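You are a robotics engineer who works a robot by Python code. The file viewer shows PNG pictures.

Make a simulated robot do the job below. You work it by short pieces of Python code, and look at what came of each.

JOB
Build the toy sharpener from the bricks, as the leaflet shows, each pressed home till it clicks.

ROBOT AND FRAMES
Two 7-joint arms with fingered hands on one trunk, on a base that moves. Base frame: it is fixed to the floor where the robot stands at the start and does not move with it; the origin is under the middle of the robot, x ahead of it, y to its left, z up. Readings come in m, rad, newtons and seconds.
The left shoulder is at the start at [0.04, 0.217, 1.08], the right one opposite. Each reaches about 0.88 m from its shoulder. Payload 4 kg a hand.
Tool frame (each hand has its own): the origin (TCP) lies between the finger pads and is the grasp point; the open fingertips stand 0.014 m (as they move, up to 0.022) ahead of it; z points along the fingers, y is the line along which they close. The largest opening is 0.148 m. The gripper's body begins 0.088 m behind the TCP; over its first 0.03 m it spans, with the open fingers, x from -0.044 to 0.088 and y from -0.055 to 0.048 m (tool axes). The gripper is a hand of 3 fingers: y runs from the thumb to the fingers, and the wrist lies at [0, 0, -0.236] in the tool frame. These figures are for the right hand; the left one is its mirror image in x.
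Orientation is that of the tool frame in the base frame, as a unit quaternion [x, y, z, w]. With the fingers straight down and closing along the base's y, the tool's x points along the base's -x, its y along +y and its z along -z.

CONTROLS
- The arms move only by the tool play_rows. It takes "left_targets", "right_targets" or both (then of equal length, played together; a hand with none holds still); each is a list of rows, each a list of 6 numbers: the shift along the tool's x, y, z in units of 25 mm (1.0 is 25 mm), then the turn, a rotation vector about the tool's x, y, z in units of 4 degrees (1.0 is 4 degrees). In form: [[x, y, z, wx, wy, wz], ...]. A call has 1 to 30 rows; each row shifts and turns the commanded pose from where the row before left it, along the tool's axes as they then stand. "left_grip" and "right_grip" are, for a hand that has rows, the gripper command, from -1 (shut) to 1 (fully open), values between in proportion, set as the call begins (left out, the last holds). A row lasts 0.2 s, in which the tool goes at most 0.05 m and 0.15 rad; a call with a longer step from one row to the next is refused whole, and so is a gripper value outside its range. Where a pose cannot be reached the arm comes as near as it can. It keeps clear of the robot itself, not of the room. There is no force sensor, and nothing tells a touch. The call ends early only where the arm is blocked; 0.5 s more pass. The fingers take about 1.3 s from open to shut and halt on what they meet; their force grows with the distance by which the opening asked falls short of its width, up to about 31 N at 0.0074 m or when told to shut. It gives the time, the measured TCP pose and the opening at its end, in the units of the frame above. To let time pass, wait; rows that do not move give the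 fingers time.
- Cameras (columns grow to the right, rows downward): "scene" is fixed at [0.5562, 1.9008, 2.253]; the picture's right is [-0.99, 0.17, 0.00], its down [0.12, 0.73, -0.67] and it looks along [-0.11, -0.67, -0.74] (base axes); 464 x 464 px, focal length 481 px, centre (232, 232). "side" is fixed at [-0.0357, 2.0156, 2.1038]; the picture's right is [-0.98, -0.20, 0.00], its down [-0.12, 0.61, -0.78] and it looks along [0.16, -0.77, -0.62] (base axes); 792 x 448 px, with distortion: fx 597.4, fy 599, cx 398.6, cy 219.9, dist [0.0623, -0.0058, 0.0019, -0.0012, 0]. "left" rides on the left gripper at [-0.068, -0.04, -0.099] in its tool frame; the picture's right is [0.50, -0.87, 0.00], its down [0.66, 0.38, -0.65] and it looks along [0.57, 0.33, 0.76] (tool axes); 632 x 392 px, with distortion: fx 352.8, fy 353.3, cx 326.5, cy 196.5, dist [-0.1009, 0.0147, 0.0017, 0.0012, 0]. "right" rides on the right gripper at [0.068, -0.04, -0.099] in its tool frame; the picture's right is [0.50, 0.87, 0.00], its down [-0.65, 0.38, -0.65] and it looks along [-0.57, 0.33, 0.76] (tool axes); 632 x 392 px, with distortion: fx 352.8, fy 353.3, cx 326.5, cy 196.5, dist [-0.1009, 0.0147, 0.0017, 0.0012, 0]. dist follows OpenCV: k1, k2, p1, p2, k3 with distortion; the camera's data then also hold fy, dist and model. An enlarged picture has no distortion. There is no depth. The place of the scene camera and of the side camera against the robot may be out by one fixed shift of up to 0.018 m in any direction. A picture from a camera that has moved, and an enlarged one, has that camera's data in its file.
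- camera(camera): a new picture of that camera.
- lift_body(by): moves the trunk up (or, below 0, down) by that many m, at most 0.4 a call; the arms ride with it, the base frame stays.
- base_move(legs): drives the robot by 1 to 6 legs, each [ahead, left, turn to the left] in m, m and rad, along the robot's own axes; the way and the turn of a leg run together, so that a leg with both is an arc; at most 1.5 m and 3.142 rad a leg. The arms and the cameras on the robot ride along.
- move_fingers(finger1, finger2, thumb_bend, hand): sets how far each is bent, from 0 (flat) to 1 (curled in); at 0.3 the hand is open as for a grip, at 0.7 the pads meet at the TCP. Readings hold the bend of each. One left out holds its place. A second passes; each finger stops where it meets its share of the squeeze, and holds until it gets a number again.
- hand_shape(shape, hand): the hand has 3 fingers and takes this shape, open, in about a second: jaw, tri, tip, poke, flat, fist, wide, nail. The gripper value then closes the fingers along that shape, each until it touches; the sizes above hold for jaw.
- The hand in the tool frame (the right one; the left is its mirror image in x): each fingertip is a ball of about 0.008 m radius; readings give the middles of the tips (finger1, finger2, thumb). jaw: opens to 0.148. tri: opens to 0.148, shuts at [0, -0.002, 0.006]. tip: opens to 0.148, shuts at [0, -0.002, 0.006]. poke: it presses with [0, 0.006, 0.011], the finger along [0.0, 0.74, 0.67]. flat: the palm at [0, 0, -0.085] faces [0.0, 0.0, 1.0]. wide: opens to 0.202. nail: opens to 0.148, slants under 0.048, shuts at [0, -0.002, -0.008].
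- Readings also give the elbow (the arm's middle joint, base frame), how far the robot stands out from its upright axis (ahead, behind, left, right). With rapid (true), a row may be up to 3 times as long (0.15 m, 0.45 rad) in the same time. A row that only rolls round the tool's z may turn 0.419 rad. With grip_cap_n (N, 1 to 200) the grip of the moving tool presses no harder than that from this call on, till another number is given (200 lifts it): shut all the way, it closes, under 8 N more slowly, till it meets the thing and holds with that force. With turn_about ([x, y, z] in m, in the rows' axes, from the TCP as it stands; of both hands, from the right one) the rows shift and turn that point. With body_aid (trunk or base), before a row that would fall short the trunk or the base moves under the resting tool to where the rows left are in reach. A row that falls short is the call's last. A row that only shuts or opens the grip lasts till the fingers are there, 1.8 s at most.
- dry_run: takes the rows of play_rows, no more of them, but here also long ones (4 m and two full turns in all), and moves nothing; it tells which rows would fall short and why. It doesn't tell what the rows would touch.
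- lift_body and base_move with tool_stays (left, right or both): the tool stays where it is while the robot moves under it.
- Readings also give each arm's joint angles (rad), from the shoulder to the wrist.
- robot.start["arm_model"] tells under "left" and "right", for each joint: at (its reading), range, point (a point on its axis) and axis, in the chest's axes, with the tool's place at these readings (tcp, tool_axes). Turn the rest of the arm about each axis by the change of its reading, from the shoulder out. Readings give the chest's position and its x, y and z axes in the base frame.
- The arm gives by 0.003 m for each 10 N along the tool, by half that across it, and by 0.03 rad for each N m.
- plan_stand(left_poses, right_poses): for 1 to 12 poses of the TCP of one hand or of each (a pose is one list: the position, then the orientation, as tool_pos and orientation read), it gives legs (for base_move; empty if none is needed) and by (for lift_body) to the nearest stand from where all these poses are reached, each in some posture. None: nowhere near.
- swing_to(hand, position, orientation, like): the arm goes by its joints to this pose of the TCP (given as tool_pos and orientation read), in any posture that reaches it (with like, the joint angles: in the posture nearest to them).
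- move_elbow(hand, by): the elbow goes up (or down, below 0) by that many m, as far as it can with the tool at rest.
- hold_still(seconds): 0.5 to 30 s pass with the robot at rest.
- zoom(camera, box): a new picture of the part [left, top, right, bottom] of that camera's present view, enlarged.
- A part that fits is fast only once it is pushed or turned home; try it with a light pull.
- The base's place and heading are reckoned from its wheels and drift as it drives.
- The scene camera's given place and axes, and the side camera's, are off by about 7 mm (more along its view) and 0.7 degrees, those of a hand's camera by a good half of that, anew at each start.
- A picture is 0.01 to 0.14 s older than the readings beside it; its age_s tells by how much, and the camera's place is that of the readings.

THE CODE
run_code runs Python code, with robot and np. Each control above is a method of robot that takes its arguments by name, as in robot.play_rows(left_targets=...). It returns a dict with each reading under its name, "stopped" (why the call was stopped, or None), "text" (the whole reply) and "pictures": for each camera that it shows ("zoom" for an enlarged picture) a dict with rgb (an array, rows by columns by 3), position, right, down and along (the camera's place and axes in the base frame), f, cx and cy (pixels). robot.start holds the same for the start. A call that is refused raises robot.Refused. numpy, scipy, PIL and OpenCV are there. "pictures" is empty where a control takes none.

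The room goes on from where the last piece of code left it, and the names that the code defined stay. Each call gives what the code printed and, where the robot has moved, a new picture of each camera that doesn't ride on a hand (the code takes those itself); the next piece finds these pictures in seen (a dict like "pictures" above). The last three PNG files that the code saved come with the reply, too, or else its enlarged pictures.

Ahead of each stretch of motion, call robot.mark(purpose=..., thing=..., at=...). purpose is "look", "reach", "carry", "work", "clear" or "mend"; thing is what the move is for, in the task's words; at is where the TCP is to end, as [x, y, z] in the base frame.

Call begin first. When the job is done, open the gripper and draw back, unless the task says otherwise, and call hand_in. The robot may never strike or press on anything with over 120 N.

Request:
begin()

```text
The code runs in /workdir/runs/start0.
clock: 0.0
left_tool_pos: [0.5273, 0.2705, 1.0199]
left_orientation: [0.0, 1.0, 0.001, -0.001]
left_width: 0.1479
left_shape: jaw
left_bend: [0.3, 0.3, 0.3]
left_fingertips: [[-0.0708, 0.0411, 0.0062], [0.0704, 0.0412, 0.0056], [0.001, -0.0821, 0.0066]]
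left_joint angles: [1.967, 0.733, -1.641, 1.492, -2.093, 2.238, -1.592]
left_elbow: [0.3085, 0.439, 1.1895]
right_tool_pos: [0.4457, -0.2366, 1.0239]
right_orientation: [0.001, 1.0, 0.0, -0.002]
right_width: 0.148
right_shape: jaw
right_bend: [0.3, 0.3, 0.3]
right_fingertips: [[0.0713, 0.0413, 0.0055], [-0.071, 0.0413, 0.0059], [0.0002, -0.0823, 0.006]]
right_joint angles: [1.92, 0.806, -1.463, 1.847, -2.096, 2.334, 1.806]
right_elbow: [0.2933, -0.4588, 1.1774]
trunk travel left (down, up): [-0.25, 0.256]
robot x, y, heading: [0.0037, -0.0007, 0.002]
stands out: [0.622, 0.276, 0.509, 0.529]
chest position: [0.0036, -0.0006, 1.0806]
chest axes: [[1.0, 0.0, -0.0045], [0.0, 1.0, 0.0], [0.0045, 0.0, 1.0]]
at 0 s; pictures: scene, side
```

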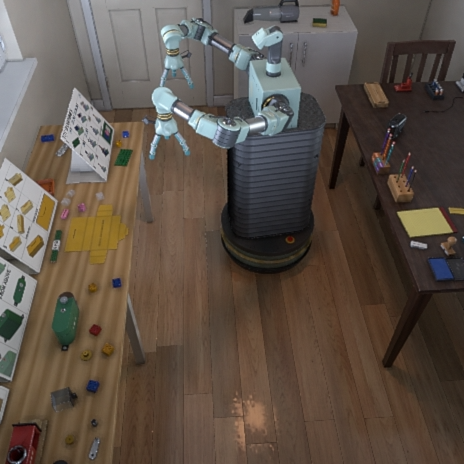

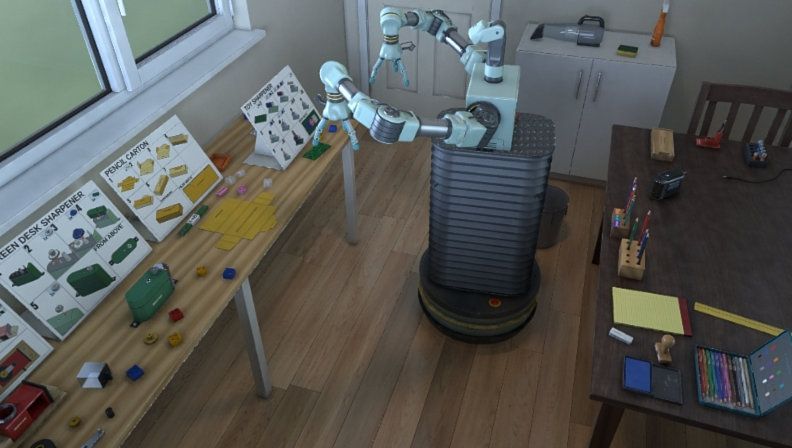

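```python
from PIL import Image
import cv2
def sv(p,name,scale=1):
    im=Image.fromarray(np.array(p['rgb']).astype(np.uint8))
    if scale!=1: im=im.resize((int(im.width*scale),int(im.height*scale)),Image.LANCZOS)
    im.save(name)
z=robot.zoom(camera='side',box=[230,55,350,175]); sv(z['pictures']['zoom'],'a.png'); print(z['text'])
z=robot.zoom(camera='scene',box=[35,80,155,200]); sv(z['pictures']['zoom'],'b.png')
z=robot.camera(camera='right'); sv(z['pictures']['right'],'c.png')
print({k:v for k,v in z['pictures']['right'].items() if k!='rgb'})
print(robot.start.keys())
print(robot.start['arm_model'])
```

```text
3.75 times; it has an f, cx and cy of its own
{'position': array([ 0.3795, -0.2764,  1.122 ]), 'right': array([-0.5013,  0.8652,  0.0021]), 'down': array([0.6567, 0.379 , 0.6519]), 'along': array([ 0.5633,  0.3282, -0.7582]), 'f': 352.8, 'cx': 326.5, 'cy': 196.5, 'fy': 353.3, 'dist': array([-0.1009,  0.0147,  0.0017,  0.0012,  0.    ]), 'model': 'radial', 'age_s': 0.047}
dict_keys(['stopped', 'text', 'clock', 'left_tool_pos', 'left_orientation', 'left_width', 'left_shape', 'left_bend', 'left_fingertips', 'left_joint angles', 'left_elbow', 'right_tool_pos', 'right_orientation', 'right_width', 'right_shape', 'right_bend', 'right_fingertips', 'right_joint angles', 'right_elbow', 'trunk travel left (down, up)', 'robot x, y, heading', 'stands out', 'chest position', 'chest axes', 'pictures', 'arm_model'])
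{'left': {'at': [1.96734, 0.73374, -1.63991, 1.49191, -2.09282, 2.23786, -1.59244], 'range': [[-1.15192, 2.96706], [-0.40143, 2.56563], [-2.56563, 2.56563], [0.03491, 2.51327], [-2.86234, 2.86234], [-2.86234, 2.86234], [-3.00197, 3.00197]], 'point': [[0.0351, 0.1464, 0.001], [0.0351, 0.2166, 0.001], [0.11, 0.2899, 0.0328], [0.3041, 0.4388, 0.1128], [0.3848, 0.3997, 0.1405], [0.5158, 0.2701, 0.182], [0.5163, 0.2701, 0.127]], 'axis': [[0.0, -1.0, 0.0], [-0.3904, 0.0, 0.9206], [-0.6838, -0.6696, -0.29], [0.3469, 0.0513, -0.9365], [-0.6938, 0.6859, -0.2194], [-0.0231, 0.8658, 0.4999], [-0.0081, 0.0001, 1.0]], 'slides': [False, False, False, False, False, False, False], 'tcp': [0.5177, 0.2701, -0.0537], 'tool_axes': [[-1.0, -0.0004, -0.0081], [-0.0004, 1.0, -0.0001], [0.0081, -0.0001, -1.0]]}, 'right': {'at': [1.92021, 0.80721, -1.46293, 1.84691, -2.09544, 2.33298, 1.80694], 'range': [[-1.15192, 2.96706], [-0.40143, 2.56563], [-2.56563, 2.56563], [0.03491, 2.51327], [-2.86234, 2.86234], [-2.86234, 2.86234], [-3.00197, 3.00197]], 'point': [[0.0351, -0.1464, 0.001], [0.0351, -0.2166, 0.001], [0.1062, -0.2957, 0.0273], [0.2911, -0.4597, 0.0991], [0.3538, -0.3987, 0.133], [0.436, -0.2365, 0.1842], [0.4364, -0.2365, 0.1292]], 'axis': [[0.0, -1.0, 0.0], [0.3467, 0.0, -0.938], [0.6486, -0.7224, 0.2397], [-0.4176, -0.0745, 0.9056], [0.4353, 0.8584, 0.2714], [-0.1989, 0.842, -0.5014], [0.0078, 0.0004, -1.0]], 'slides': [False, False, False, False, False, False, False], 'tcp': [0.4379, -0.2364, -0.0514], 'tool_axes': [[-1.0, -0.0003, -0.0078], [-0.0003, 1.0, 0.0004], [0.0078, 0.0004, -1.0]]}}
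at 0 s; pictures: a.png, b.png, c.png
```

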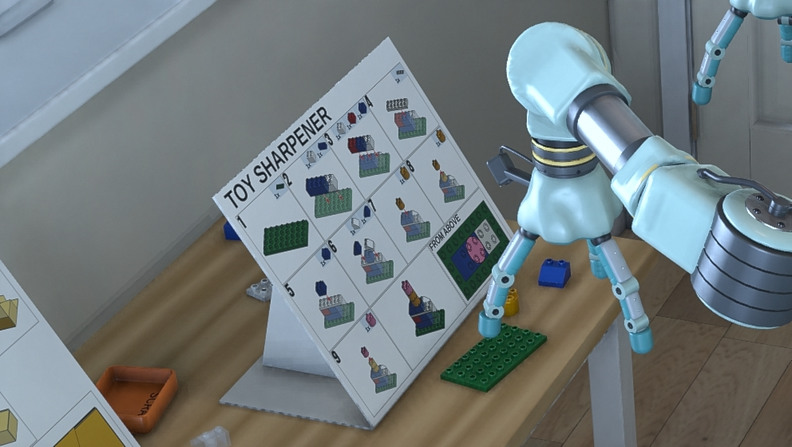

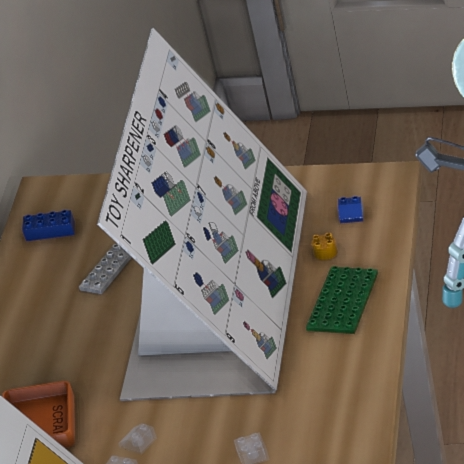

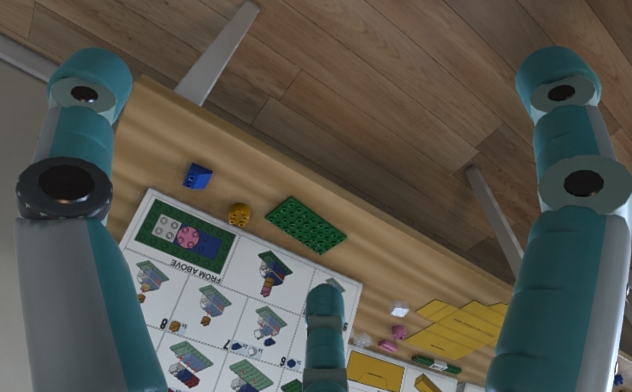

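```python
z=robot.camera(camera='left'); sv(z['pictures']['left'],'a.png',2)
print({k:v for k,v in z['pictures']['left'].items() if k!='rgb'})
z=robot.zoom(camera='side',box=[238,62,328,172]); sv(z['pictures']['zoom'],'b.png',2); print(z['text'], z['pictures']['zoom']['rgb'].shape)
z=robot.zoom(camera='right',box=[110,170,380,392]); sv(z['pictures']['zoom'],'c.png',2); print(z['text'], z['pictures']['zoom']['rgb'].shape)
```

```text
{'position': array([0.5962, 0.2305, 1.1195]), 'right': array([-0.4994, -0.8664,  0.001 ]), 'down': array([-0.6551,  0.3783,  0.654 ]), 'along': array([-0.567 ,  0.3259, -0.7565]), 'f': 352.8, 'cx': 326.5, 'cy': 196.5, 'fy': 353.3, 'dist': array([-0.1009,  0.0147,  0.0017,  0.0012,  0.    ]), 'model': 'radial', 'age_s': 0.029}
4.09 times; it has an f, cx and cy of its own (447, 792, 3)
1.64 times; it has an f, cx and cy of its own (389, 632, 3)
at 0 s; pictures: a.png, b.png, c.png
```

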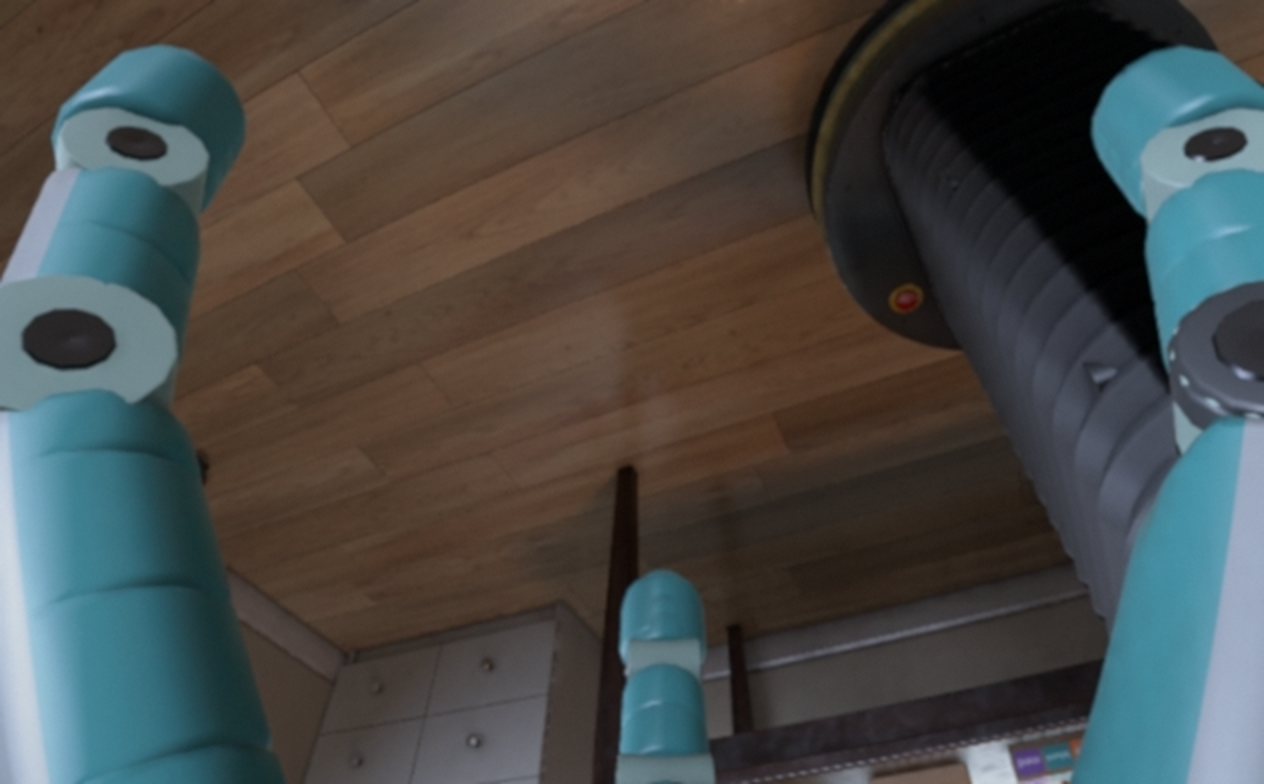

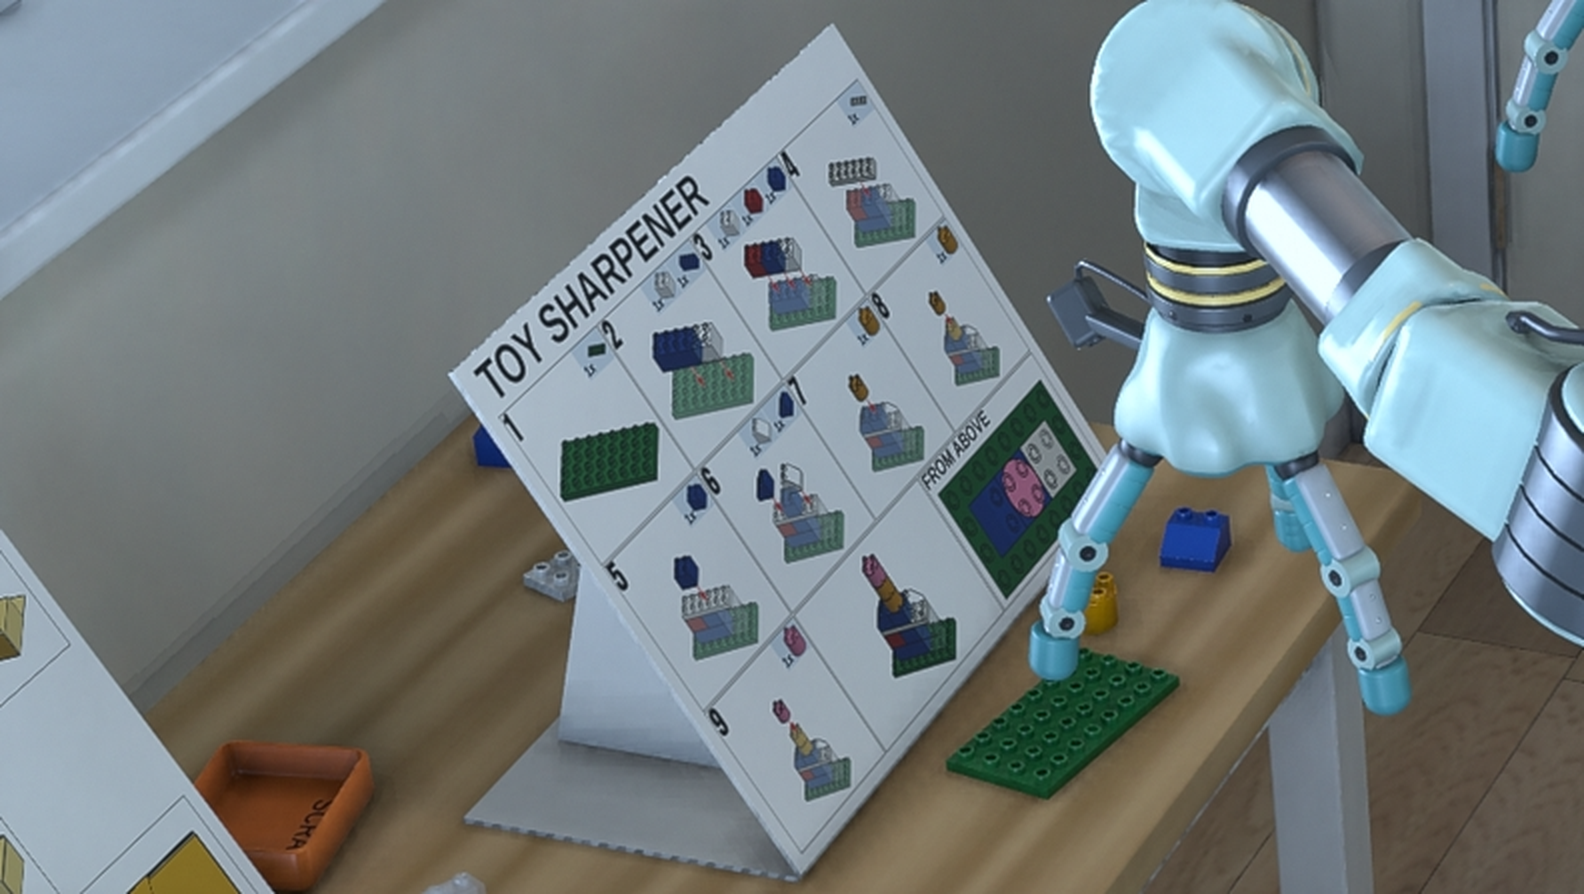

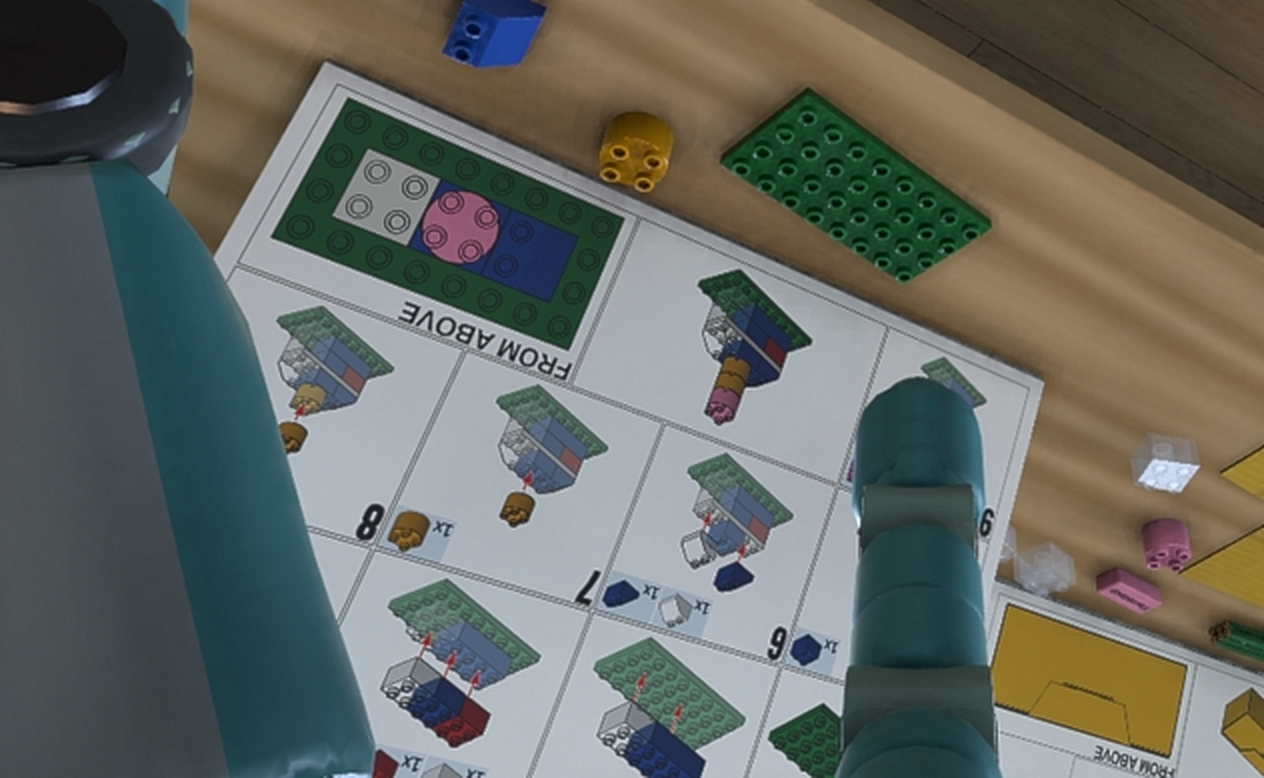

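```python
def zm(cam,box,name=None,scale=1,rot=0):
    z=robot.zoom(camera=cam,box=[float(b) for b in box]); p=z['pictures']['zoom']
    if name:
        im=Image.fromarray(np.array(p['rgb']).astype(np.uint8))
        if scale!=1: im=im.resize((int(im.width*scale),int(im.height*scale)),Image.LANCZOS)
        if rot: im=im.rotate(rot,expand=True,resample=Image.BICUBIC)
        im.save(name)
    return p
p=zm('right',[145,325,250,392],'a.png',2,180)
p=zm('right',[190,325,295,392],'b.png',2,180)
p=zm('right',[200,280,305,345],'c.png',2,180)
```

```text
at 0 s; pictures: a.png, b.png, c.png
```

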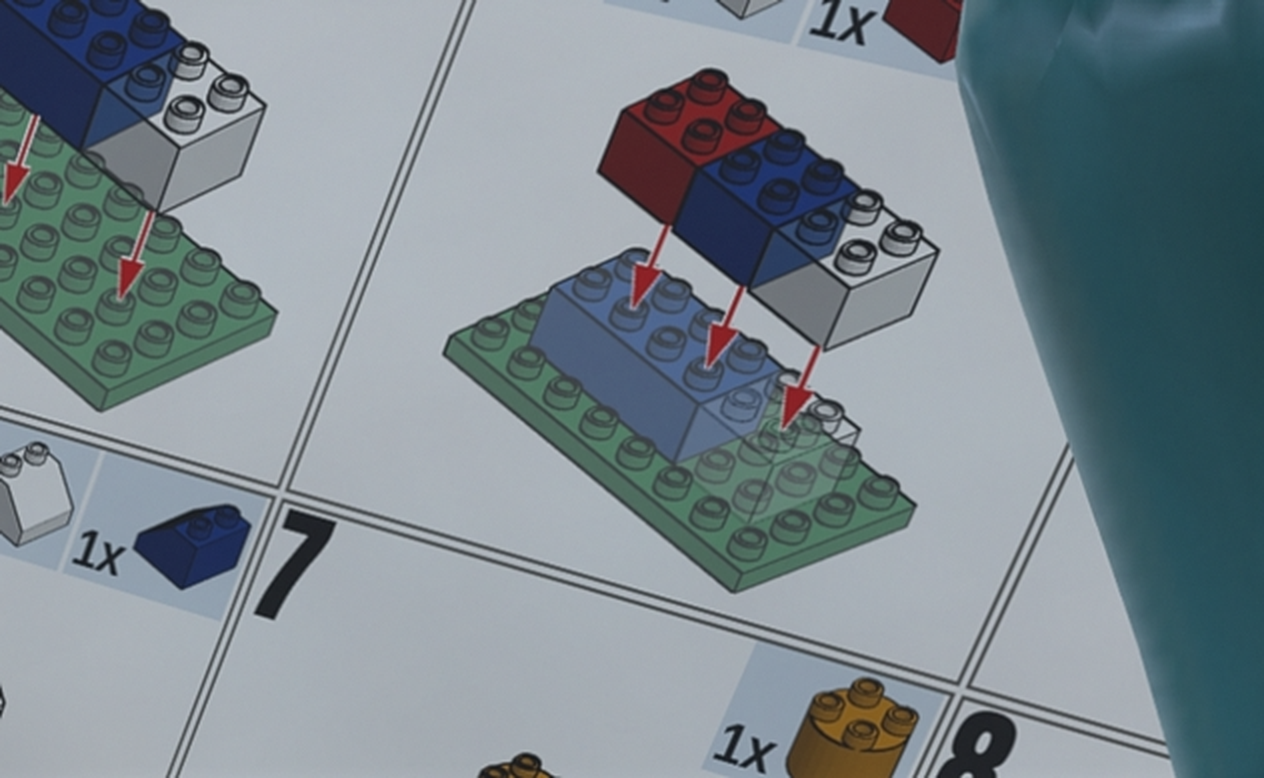

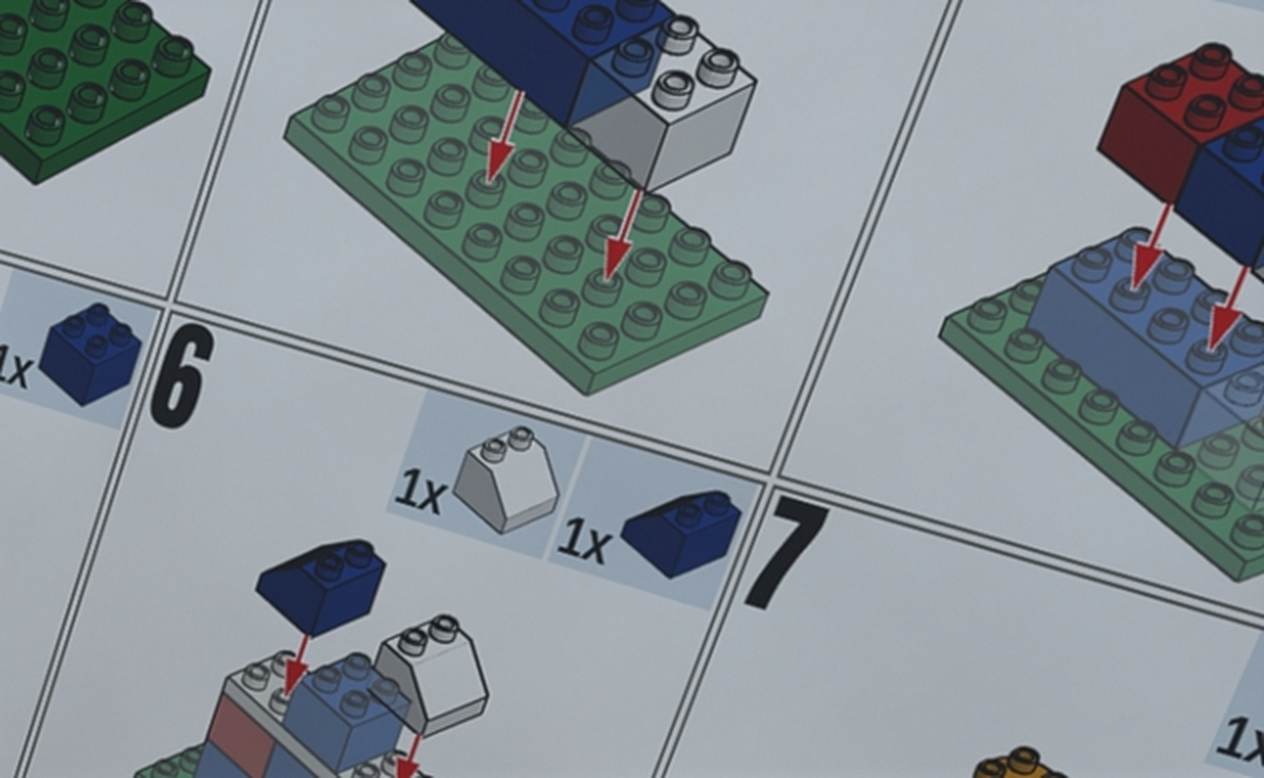

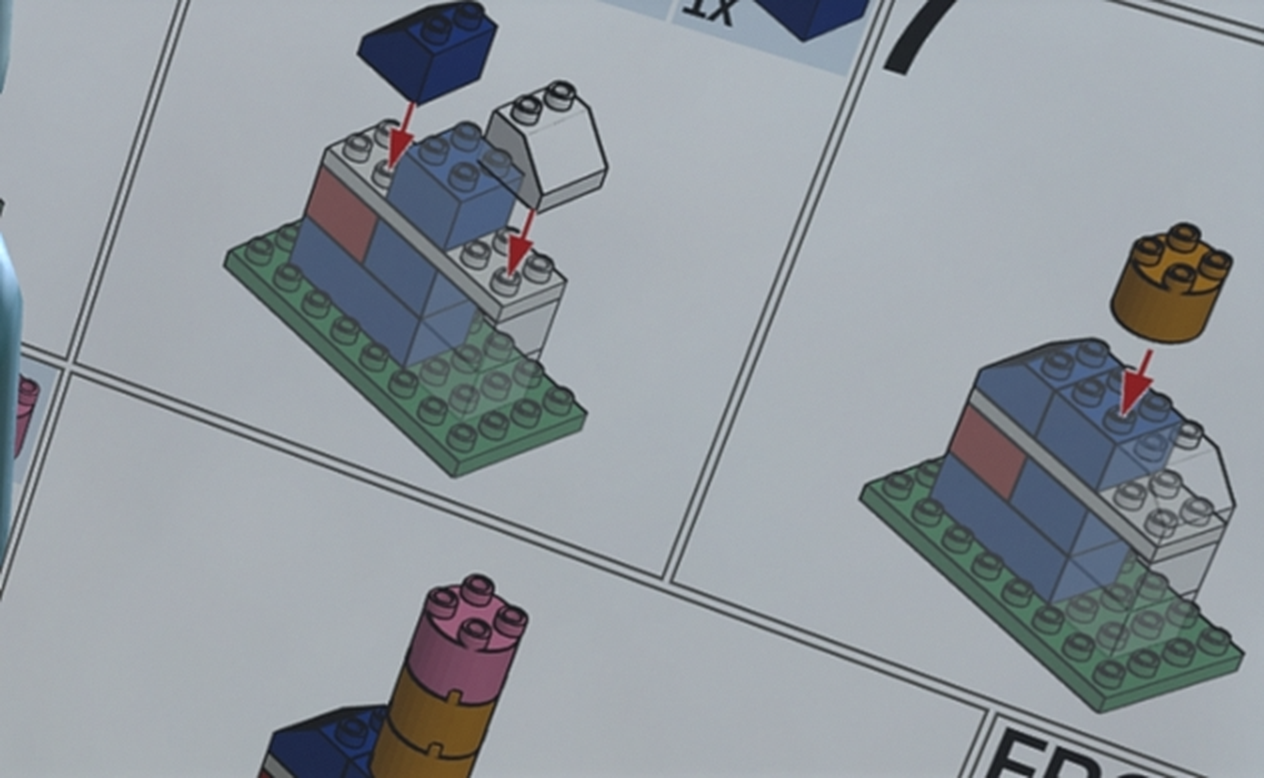

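```python
p=zm('right',[125,190,240,275],'a.png',2,180)
p=zm('right',[220,240,325,305],'b.png',2,180)
p=zm('right',[130,255,235,325],'c.png',2,180)
```

```text
at 0 s; pictures: a.png, b.png, c.png
```

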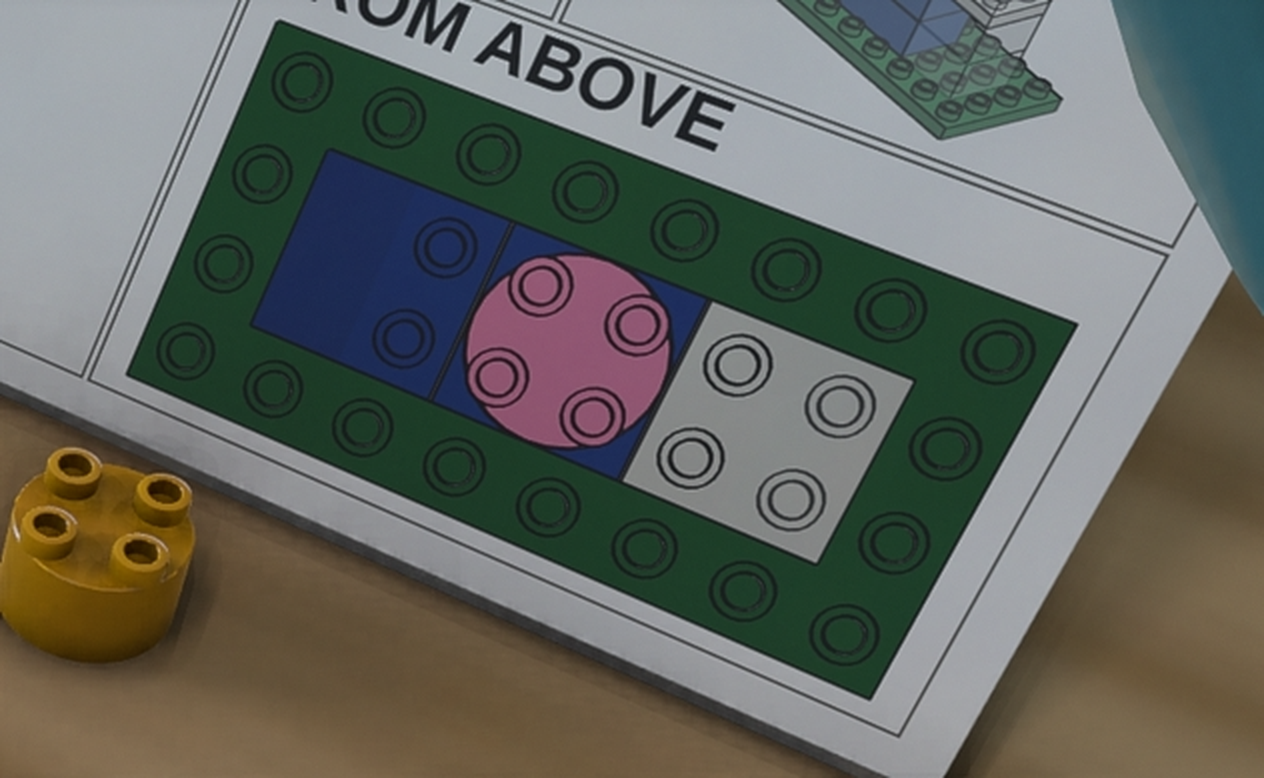

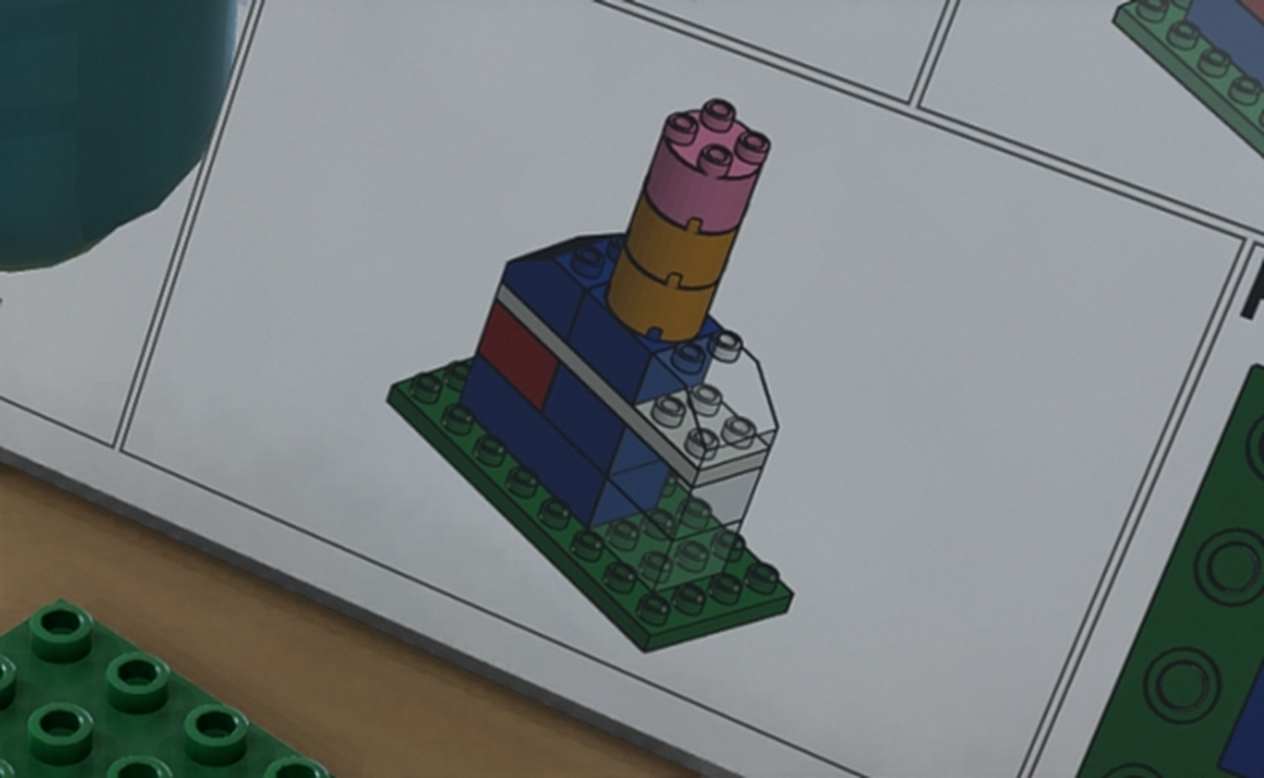

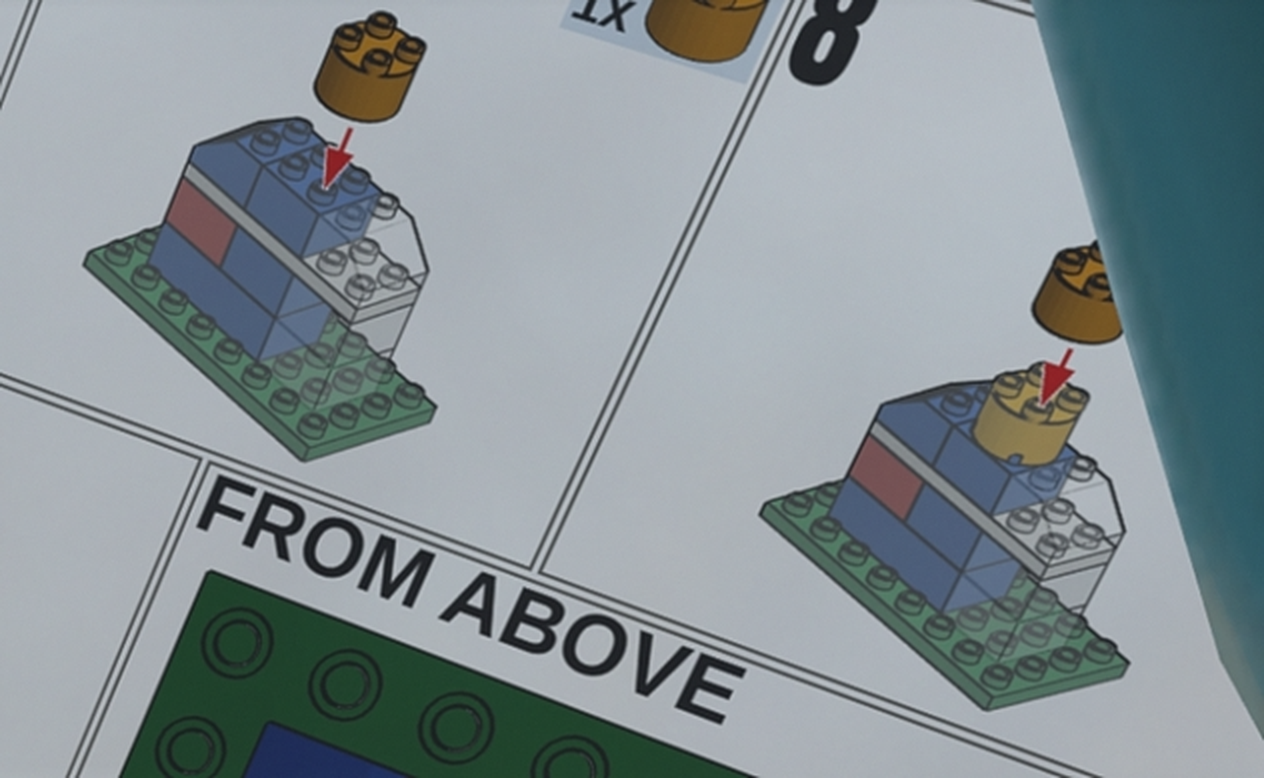

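```python
p=zm('scene',[30,165,130,265],'a.png',2)
p=zm('scene',[40,270,140,370],'b.png',2)
p=zm('scene',[20,364,120,464],'c.png',2)
```

```text
at 0 s; pictures: a.png, b.png, c.png
```

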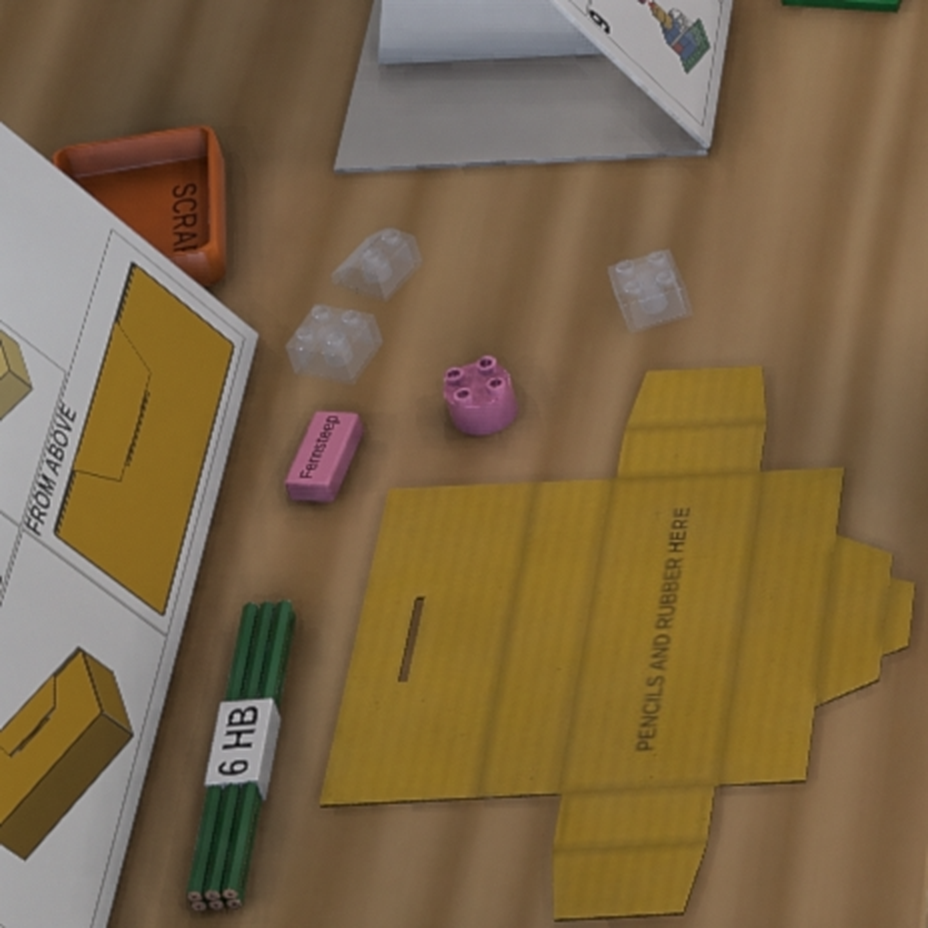

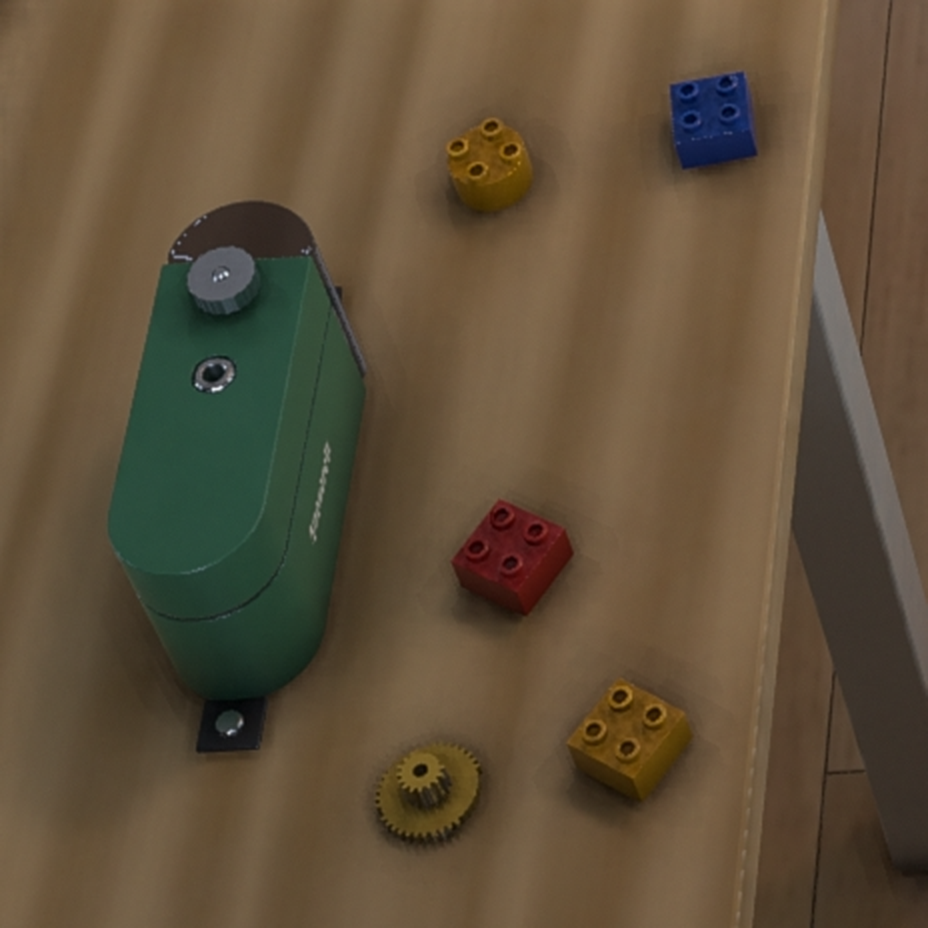

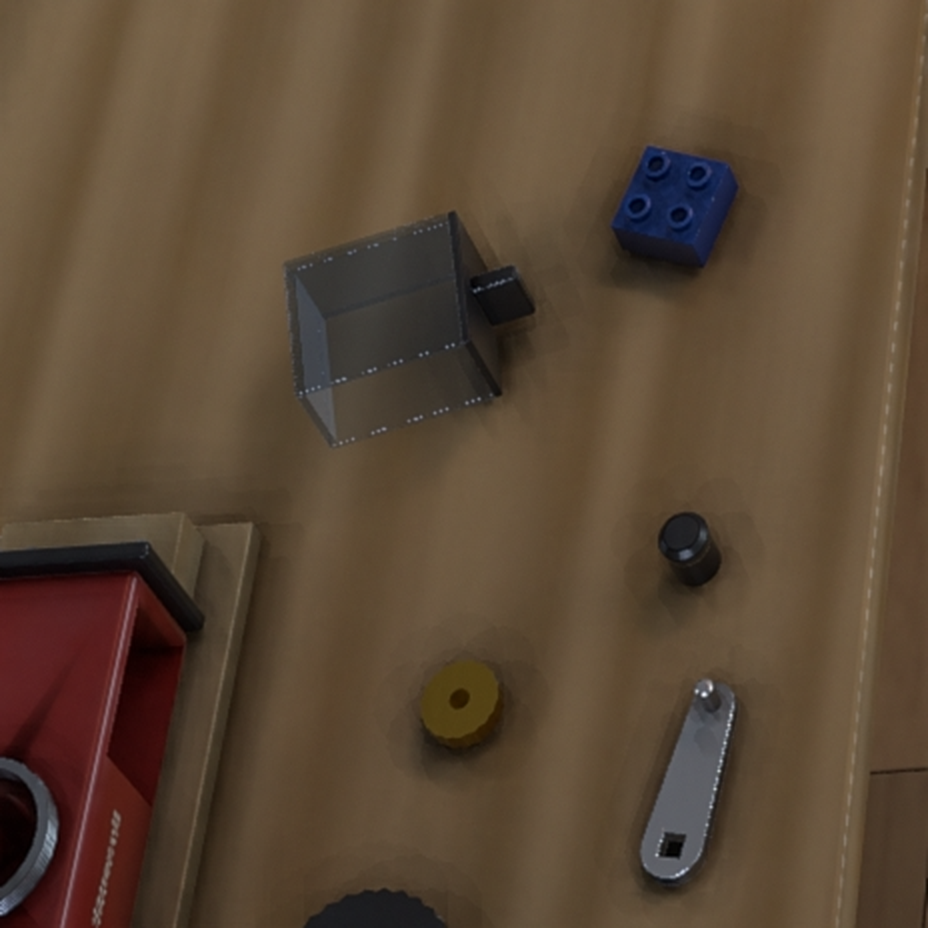

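```python
p=zm('side',[175,140,315,220],'a.png',2)
p=zm('side',[110,255,270,355],'b.png',2)
p=zm('side',[20,340,200,448],'c.png',2)
```

```text
at 0 s; pictures: a.png, b.png, c.png
```

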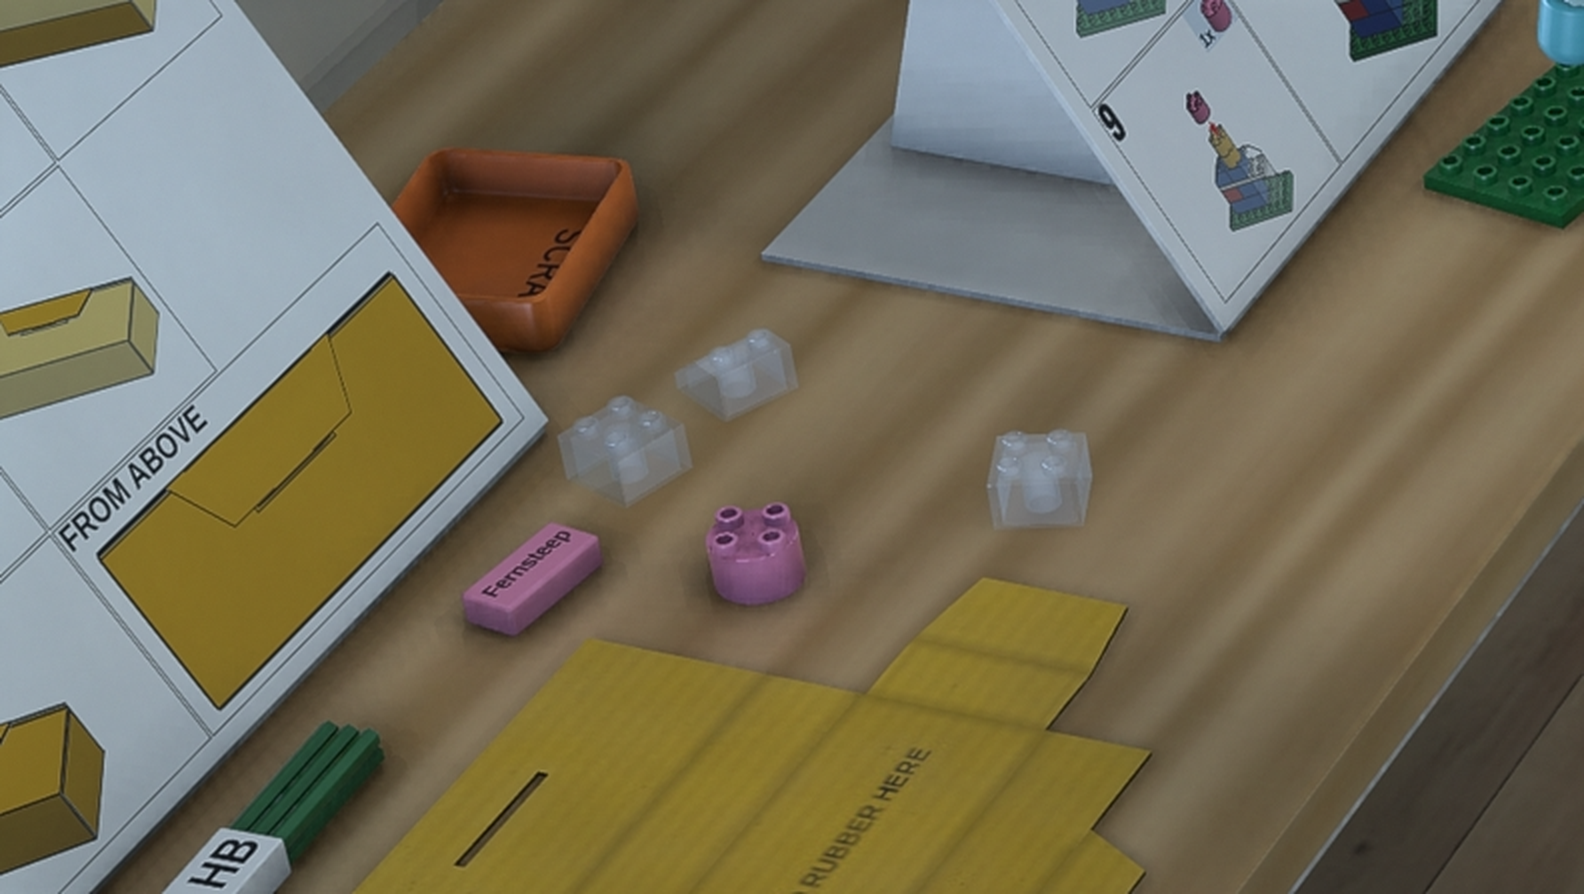

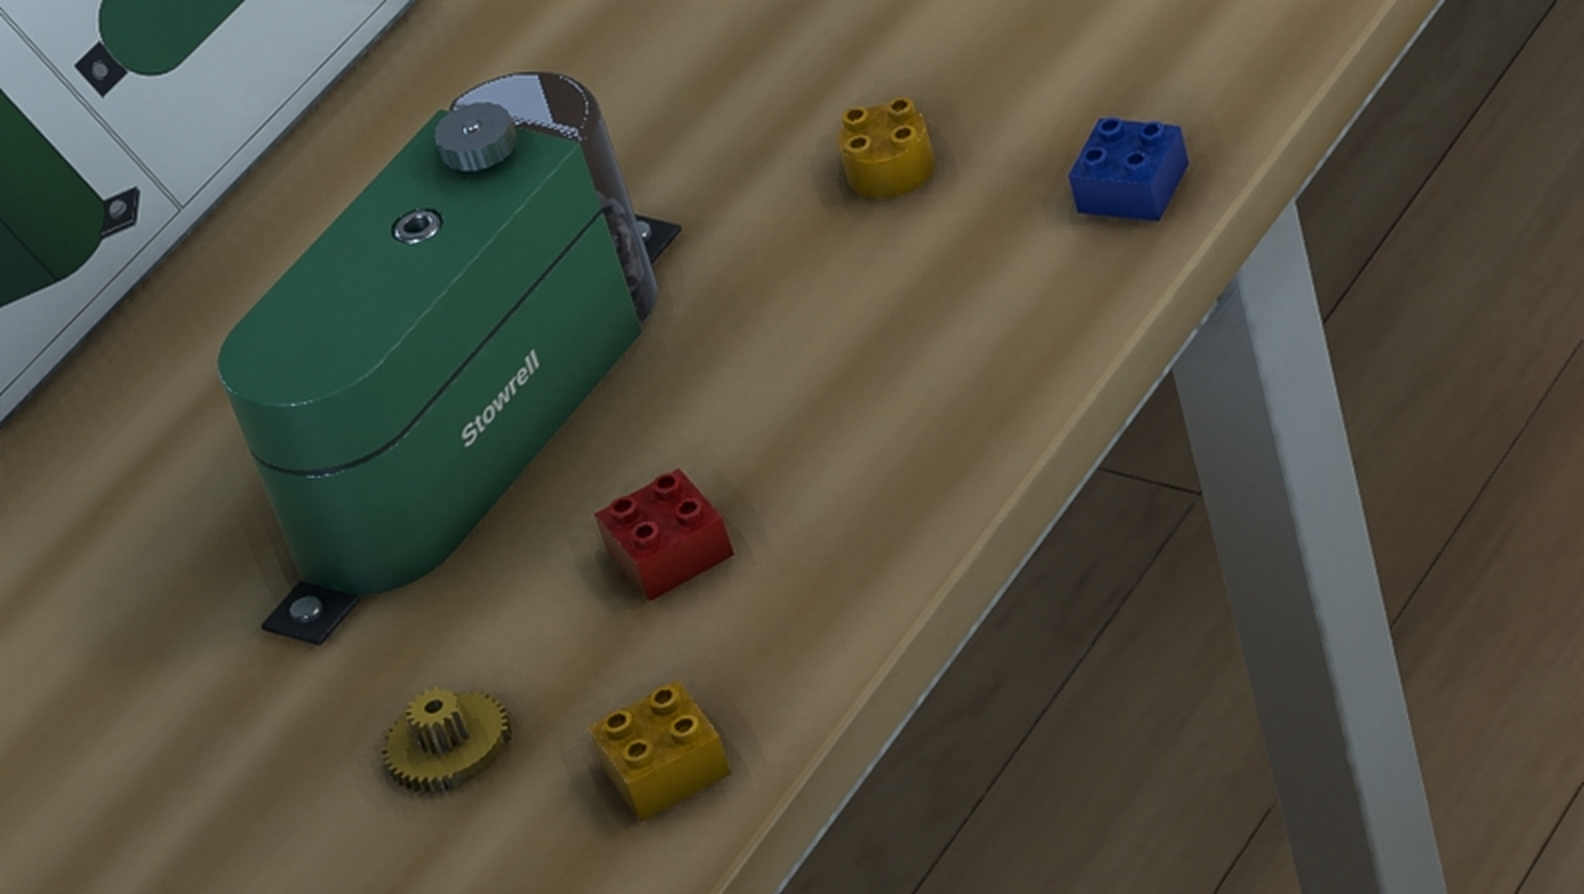

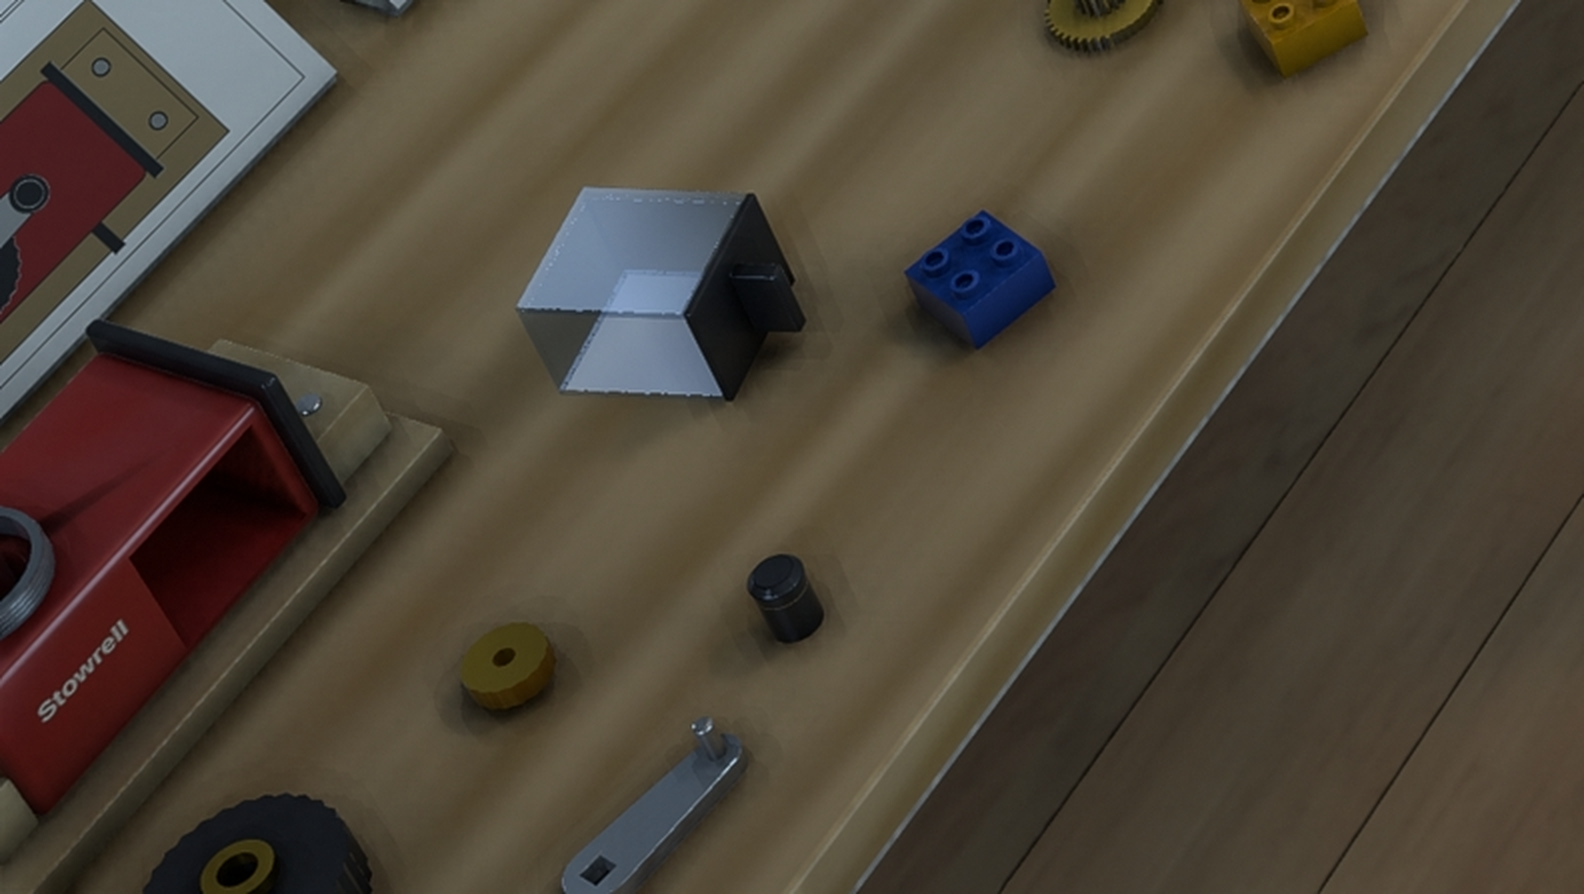

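```python
Z={}
Z['sc_plate']=zm('scene',[85,105,162,182],'a.png',2)
Z['sc_back']=zm('scene',[25,105,102,182],'b.png',2)
Z['r_plate']=zm('right',[170,150,360,268],'c.png',2)
for k,p in Z.items(): print(k,{a:b for a,b in p.items() if a!='rgb'},p['rgb'].shape)
for k,p in robot.start['pictures'].items(): print(k,{a:b for a,b in p.items() if a!='rgb'})
```

```text
sc_plate {'position': array([0.5562, 1.9008, 2.253 ]), 'right': array([-0.9856,  0.1688,  0.    ]), 'down': array([ 0.1246,  0.7275, -0.6747]), 'along': array([-0.1139, -0.665 , -0.7381]), 'f': 2900.8, 'cx': 885.8, 'cy': 765.3, 'age_s': 0.053} (464, 464, 3)
sc_back {'position': array([0.5562, 1.9008, 2.253 ]), 'right': array([-0.9856,  0.1688,  0.    ]), 'down': array([ 0.1246,  0.7275, -0.6747]), 'along': array([-0.1139, -0.665 , -0.7381]), 'f': 2900.8, 'cx': 1247.4, 'cy': 765.3, 'age_s': 0.053} (464, 464, 3)
r_plate {'position': array([ 0.3795, -0.2764,  1.122 ]), 'right': array([-0.5013,  0.8652,  0.0021]), 'down': array([0.6567, 0.379 , 0.6519]), 'along': array([ 0.5633,  0.3282, -0.7582]), 'f': 1137.3, 'cx': 520.5, 'cy': 153.7, 'age_s': 0.047} (389, 632, 3)
scene {'position': array([0.5562, 1.9008, 2.253 ]), 'right': array([-0.9856,  0.1688,  0.    ]), 'down': array([ 0.1246,  0.7275, -0.6747]), 'along': array([-0.1139, -0.665 , -0.7381]), 'f': 481.4, 'cx': 232.0, 'cy': 232.0, 'age_s': 0.053}
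right {'position': array([ 0.3795, -0.2764,  1.122 ]), 'right': array([-0.5013,  0.8652,  0.0021]), 'down': array([0.6567, 0.379 , 0.6519]), 'along': array([ 0.5633,  0.3282, -0.7582]), 'f': 352.8, 'cx': 326.5, 'cy': 196.5, 'fy': 353.3, 'dist': array([-0.1009,  0.0147,  0.0017,  0.0012,  0.    ]), 'model': 'radial', 'age_s': 0.047}
left {'position': array([0.5962, 0.2305, 1.1195]), 'right': array([-0.4994, -0.8664,  0.001 ]), 'down': array([-0.6551,  0.3783,  0.654 ]), 'along': array([-0.567 ,  0.3259, -0.7565]), 'f': 352.8, 'cx': 326.5, 'cy': 196.5, 'fy': 353.3, 'dist': array([-0.1009,  0.0147,  0.0017,  0.0012,  0.    ]), 'model': 'radial', 'age_s': 0.029}
side {'position': array([-0.0357,  2.0156,  2.1038]), 'right': array([-0.98  , -0.1988,  0.    ]), 'down': array([-0.1238,  0.61  , -0.7827]), 'along': array([ 0.1556, -0.7671, -0.6224]), 'f': 597.4, 'cx': 398.6, 'cy': 219.9, 'fy': 599.0, 'dist': array([ 0.0623, -0.0058,  0.0019, -0.0012,  0.    ]), 'model': 'radial', 'age_s': 0.034}
at 0 s; pictures: a.png, b.png, c.png
```

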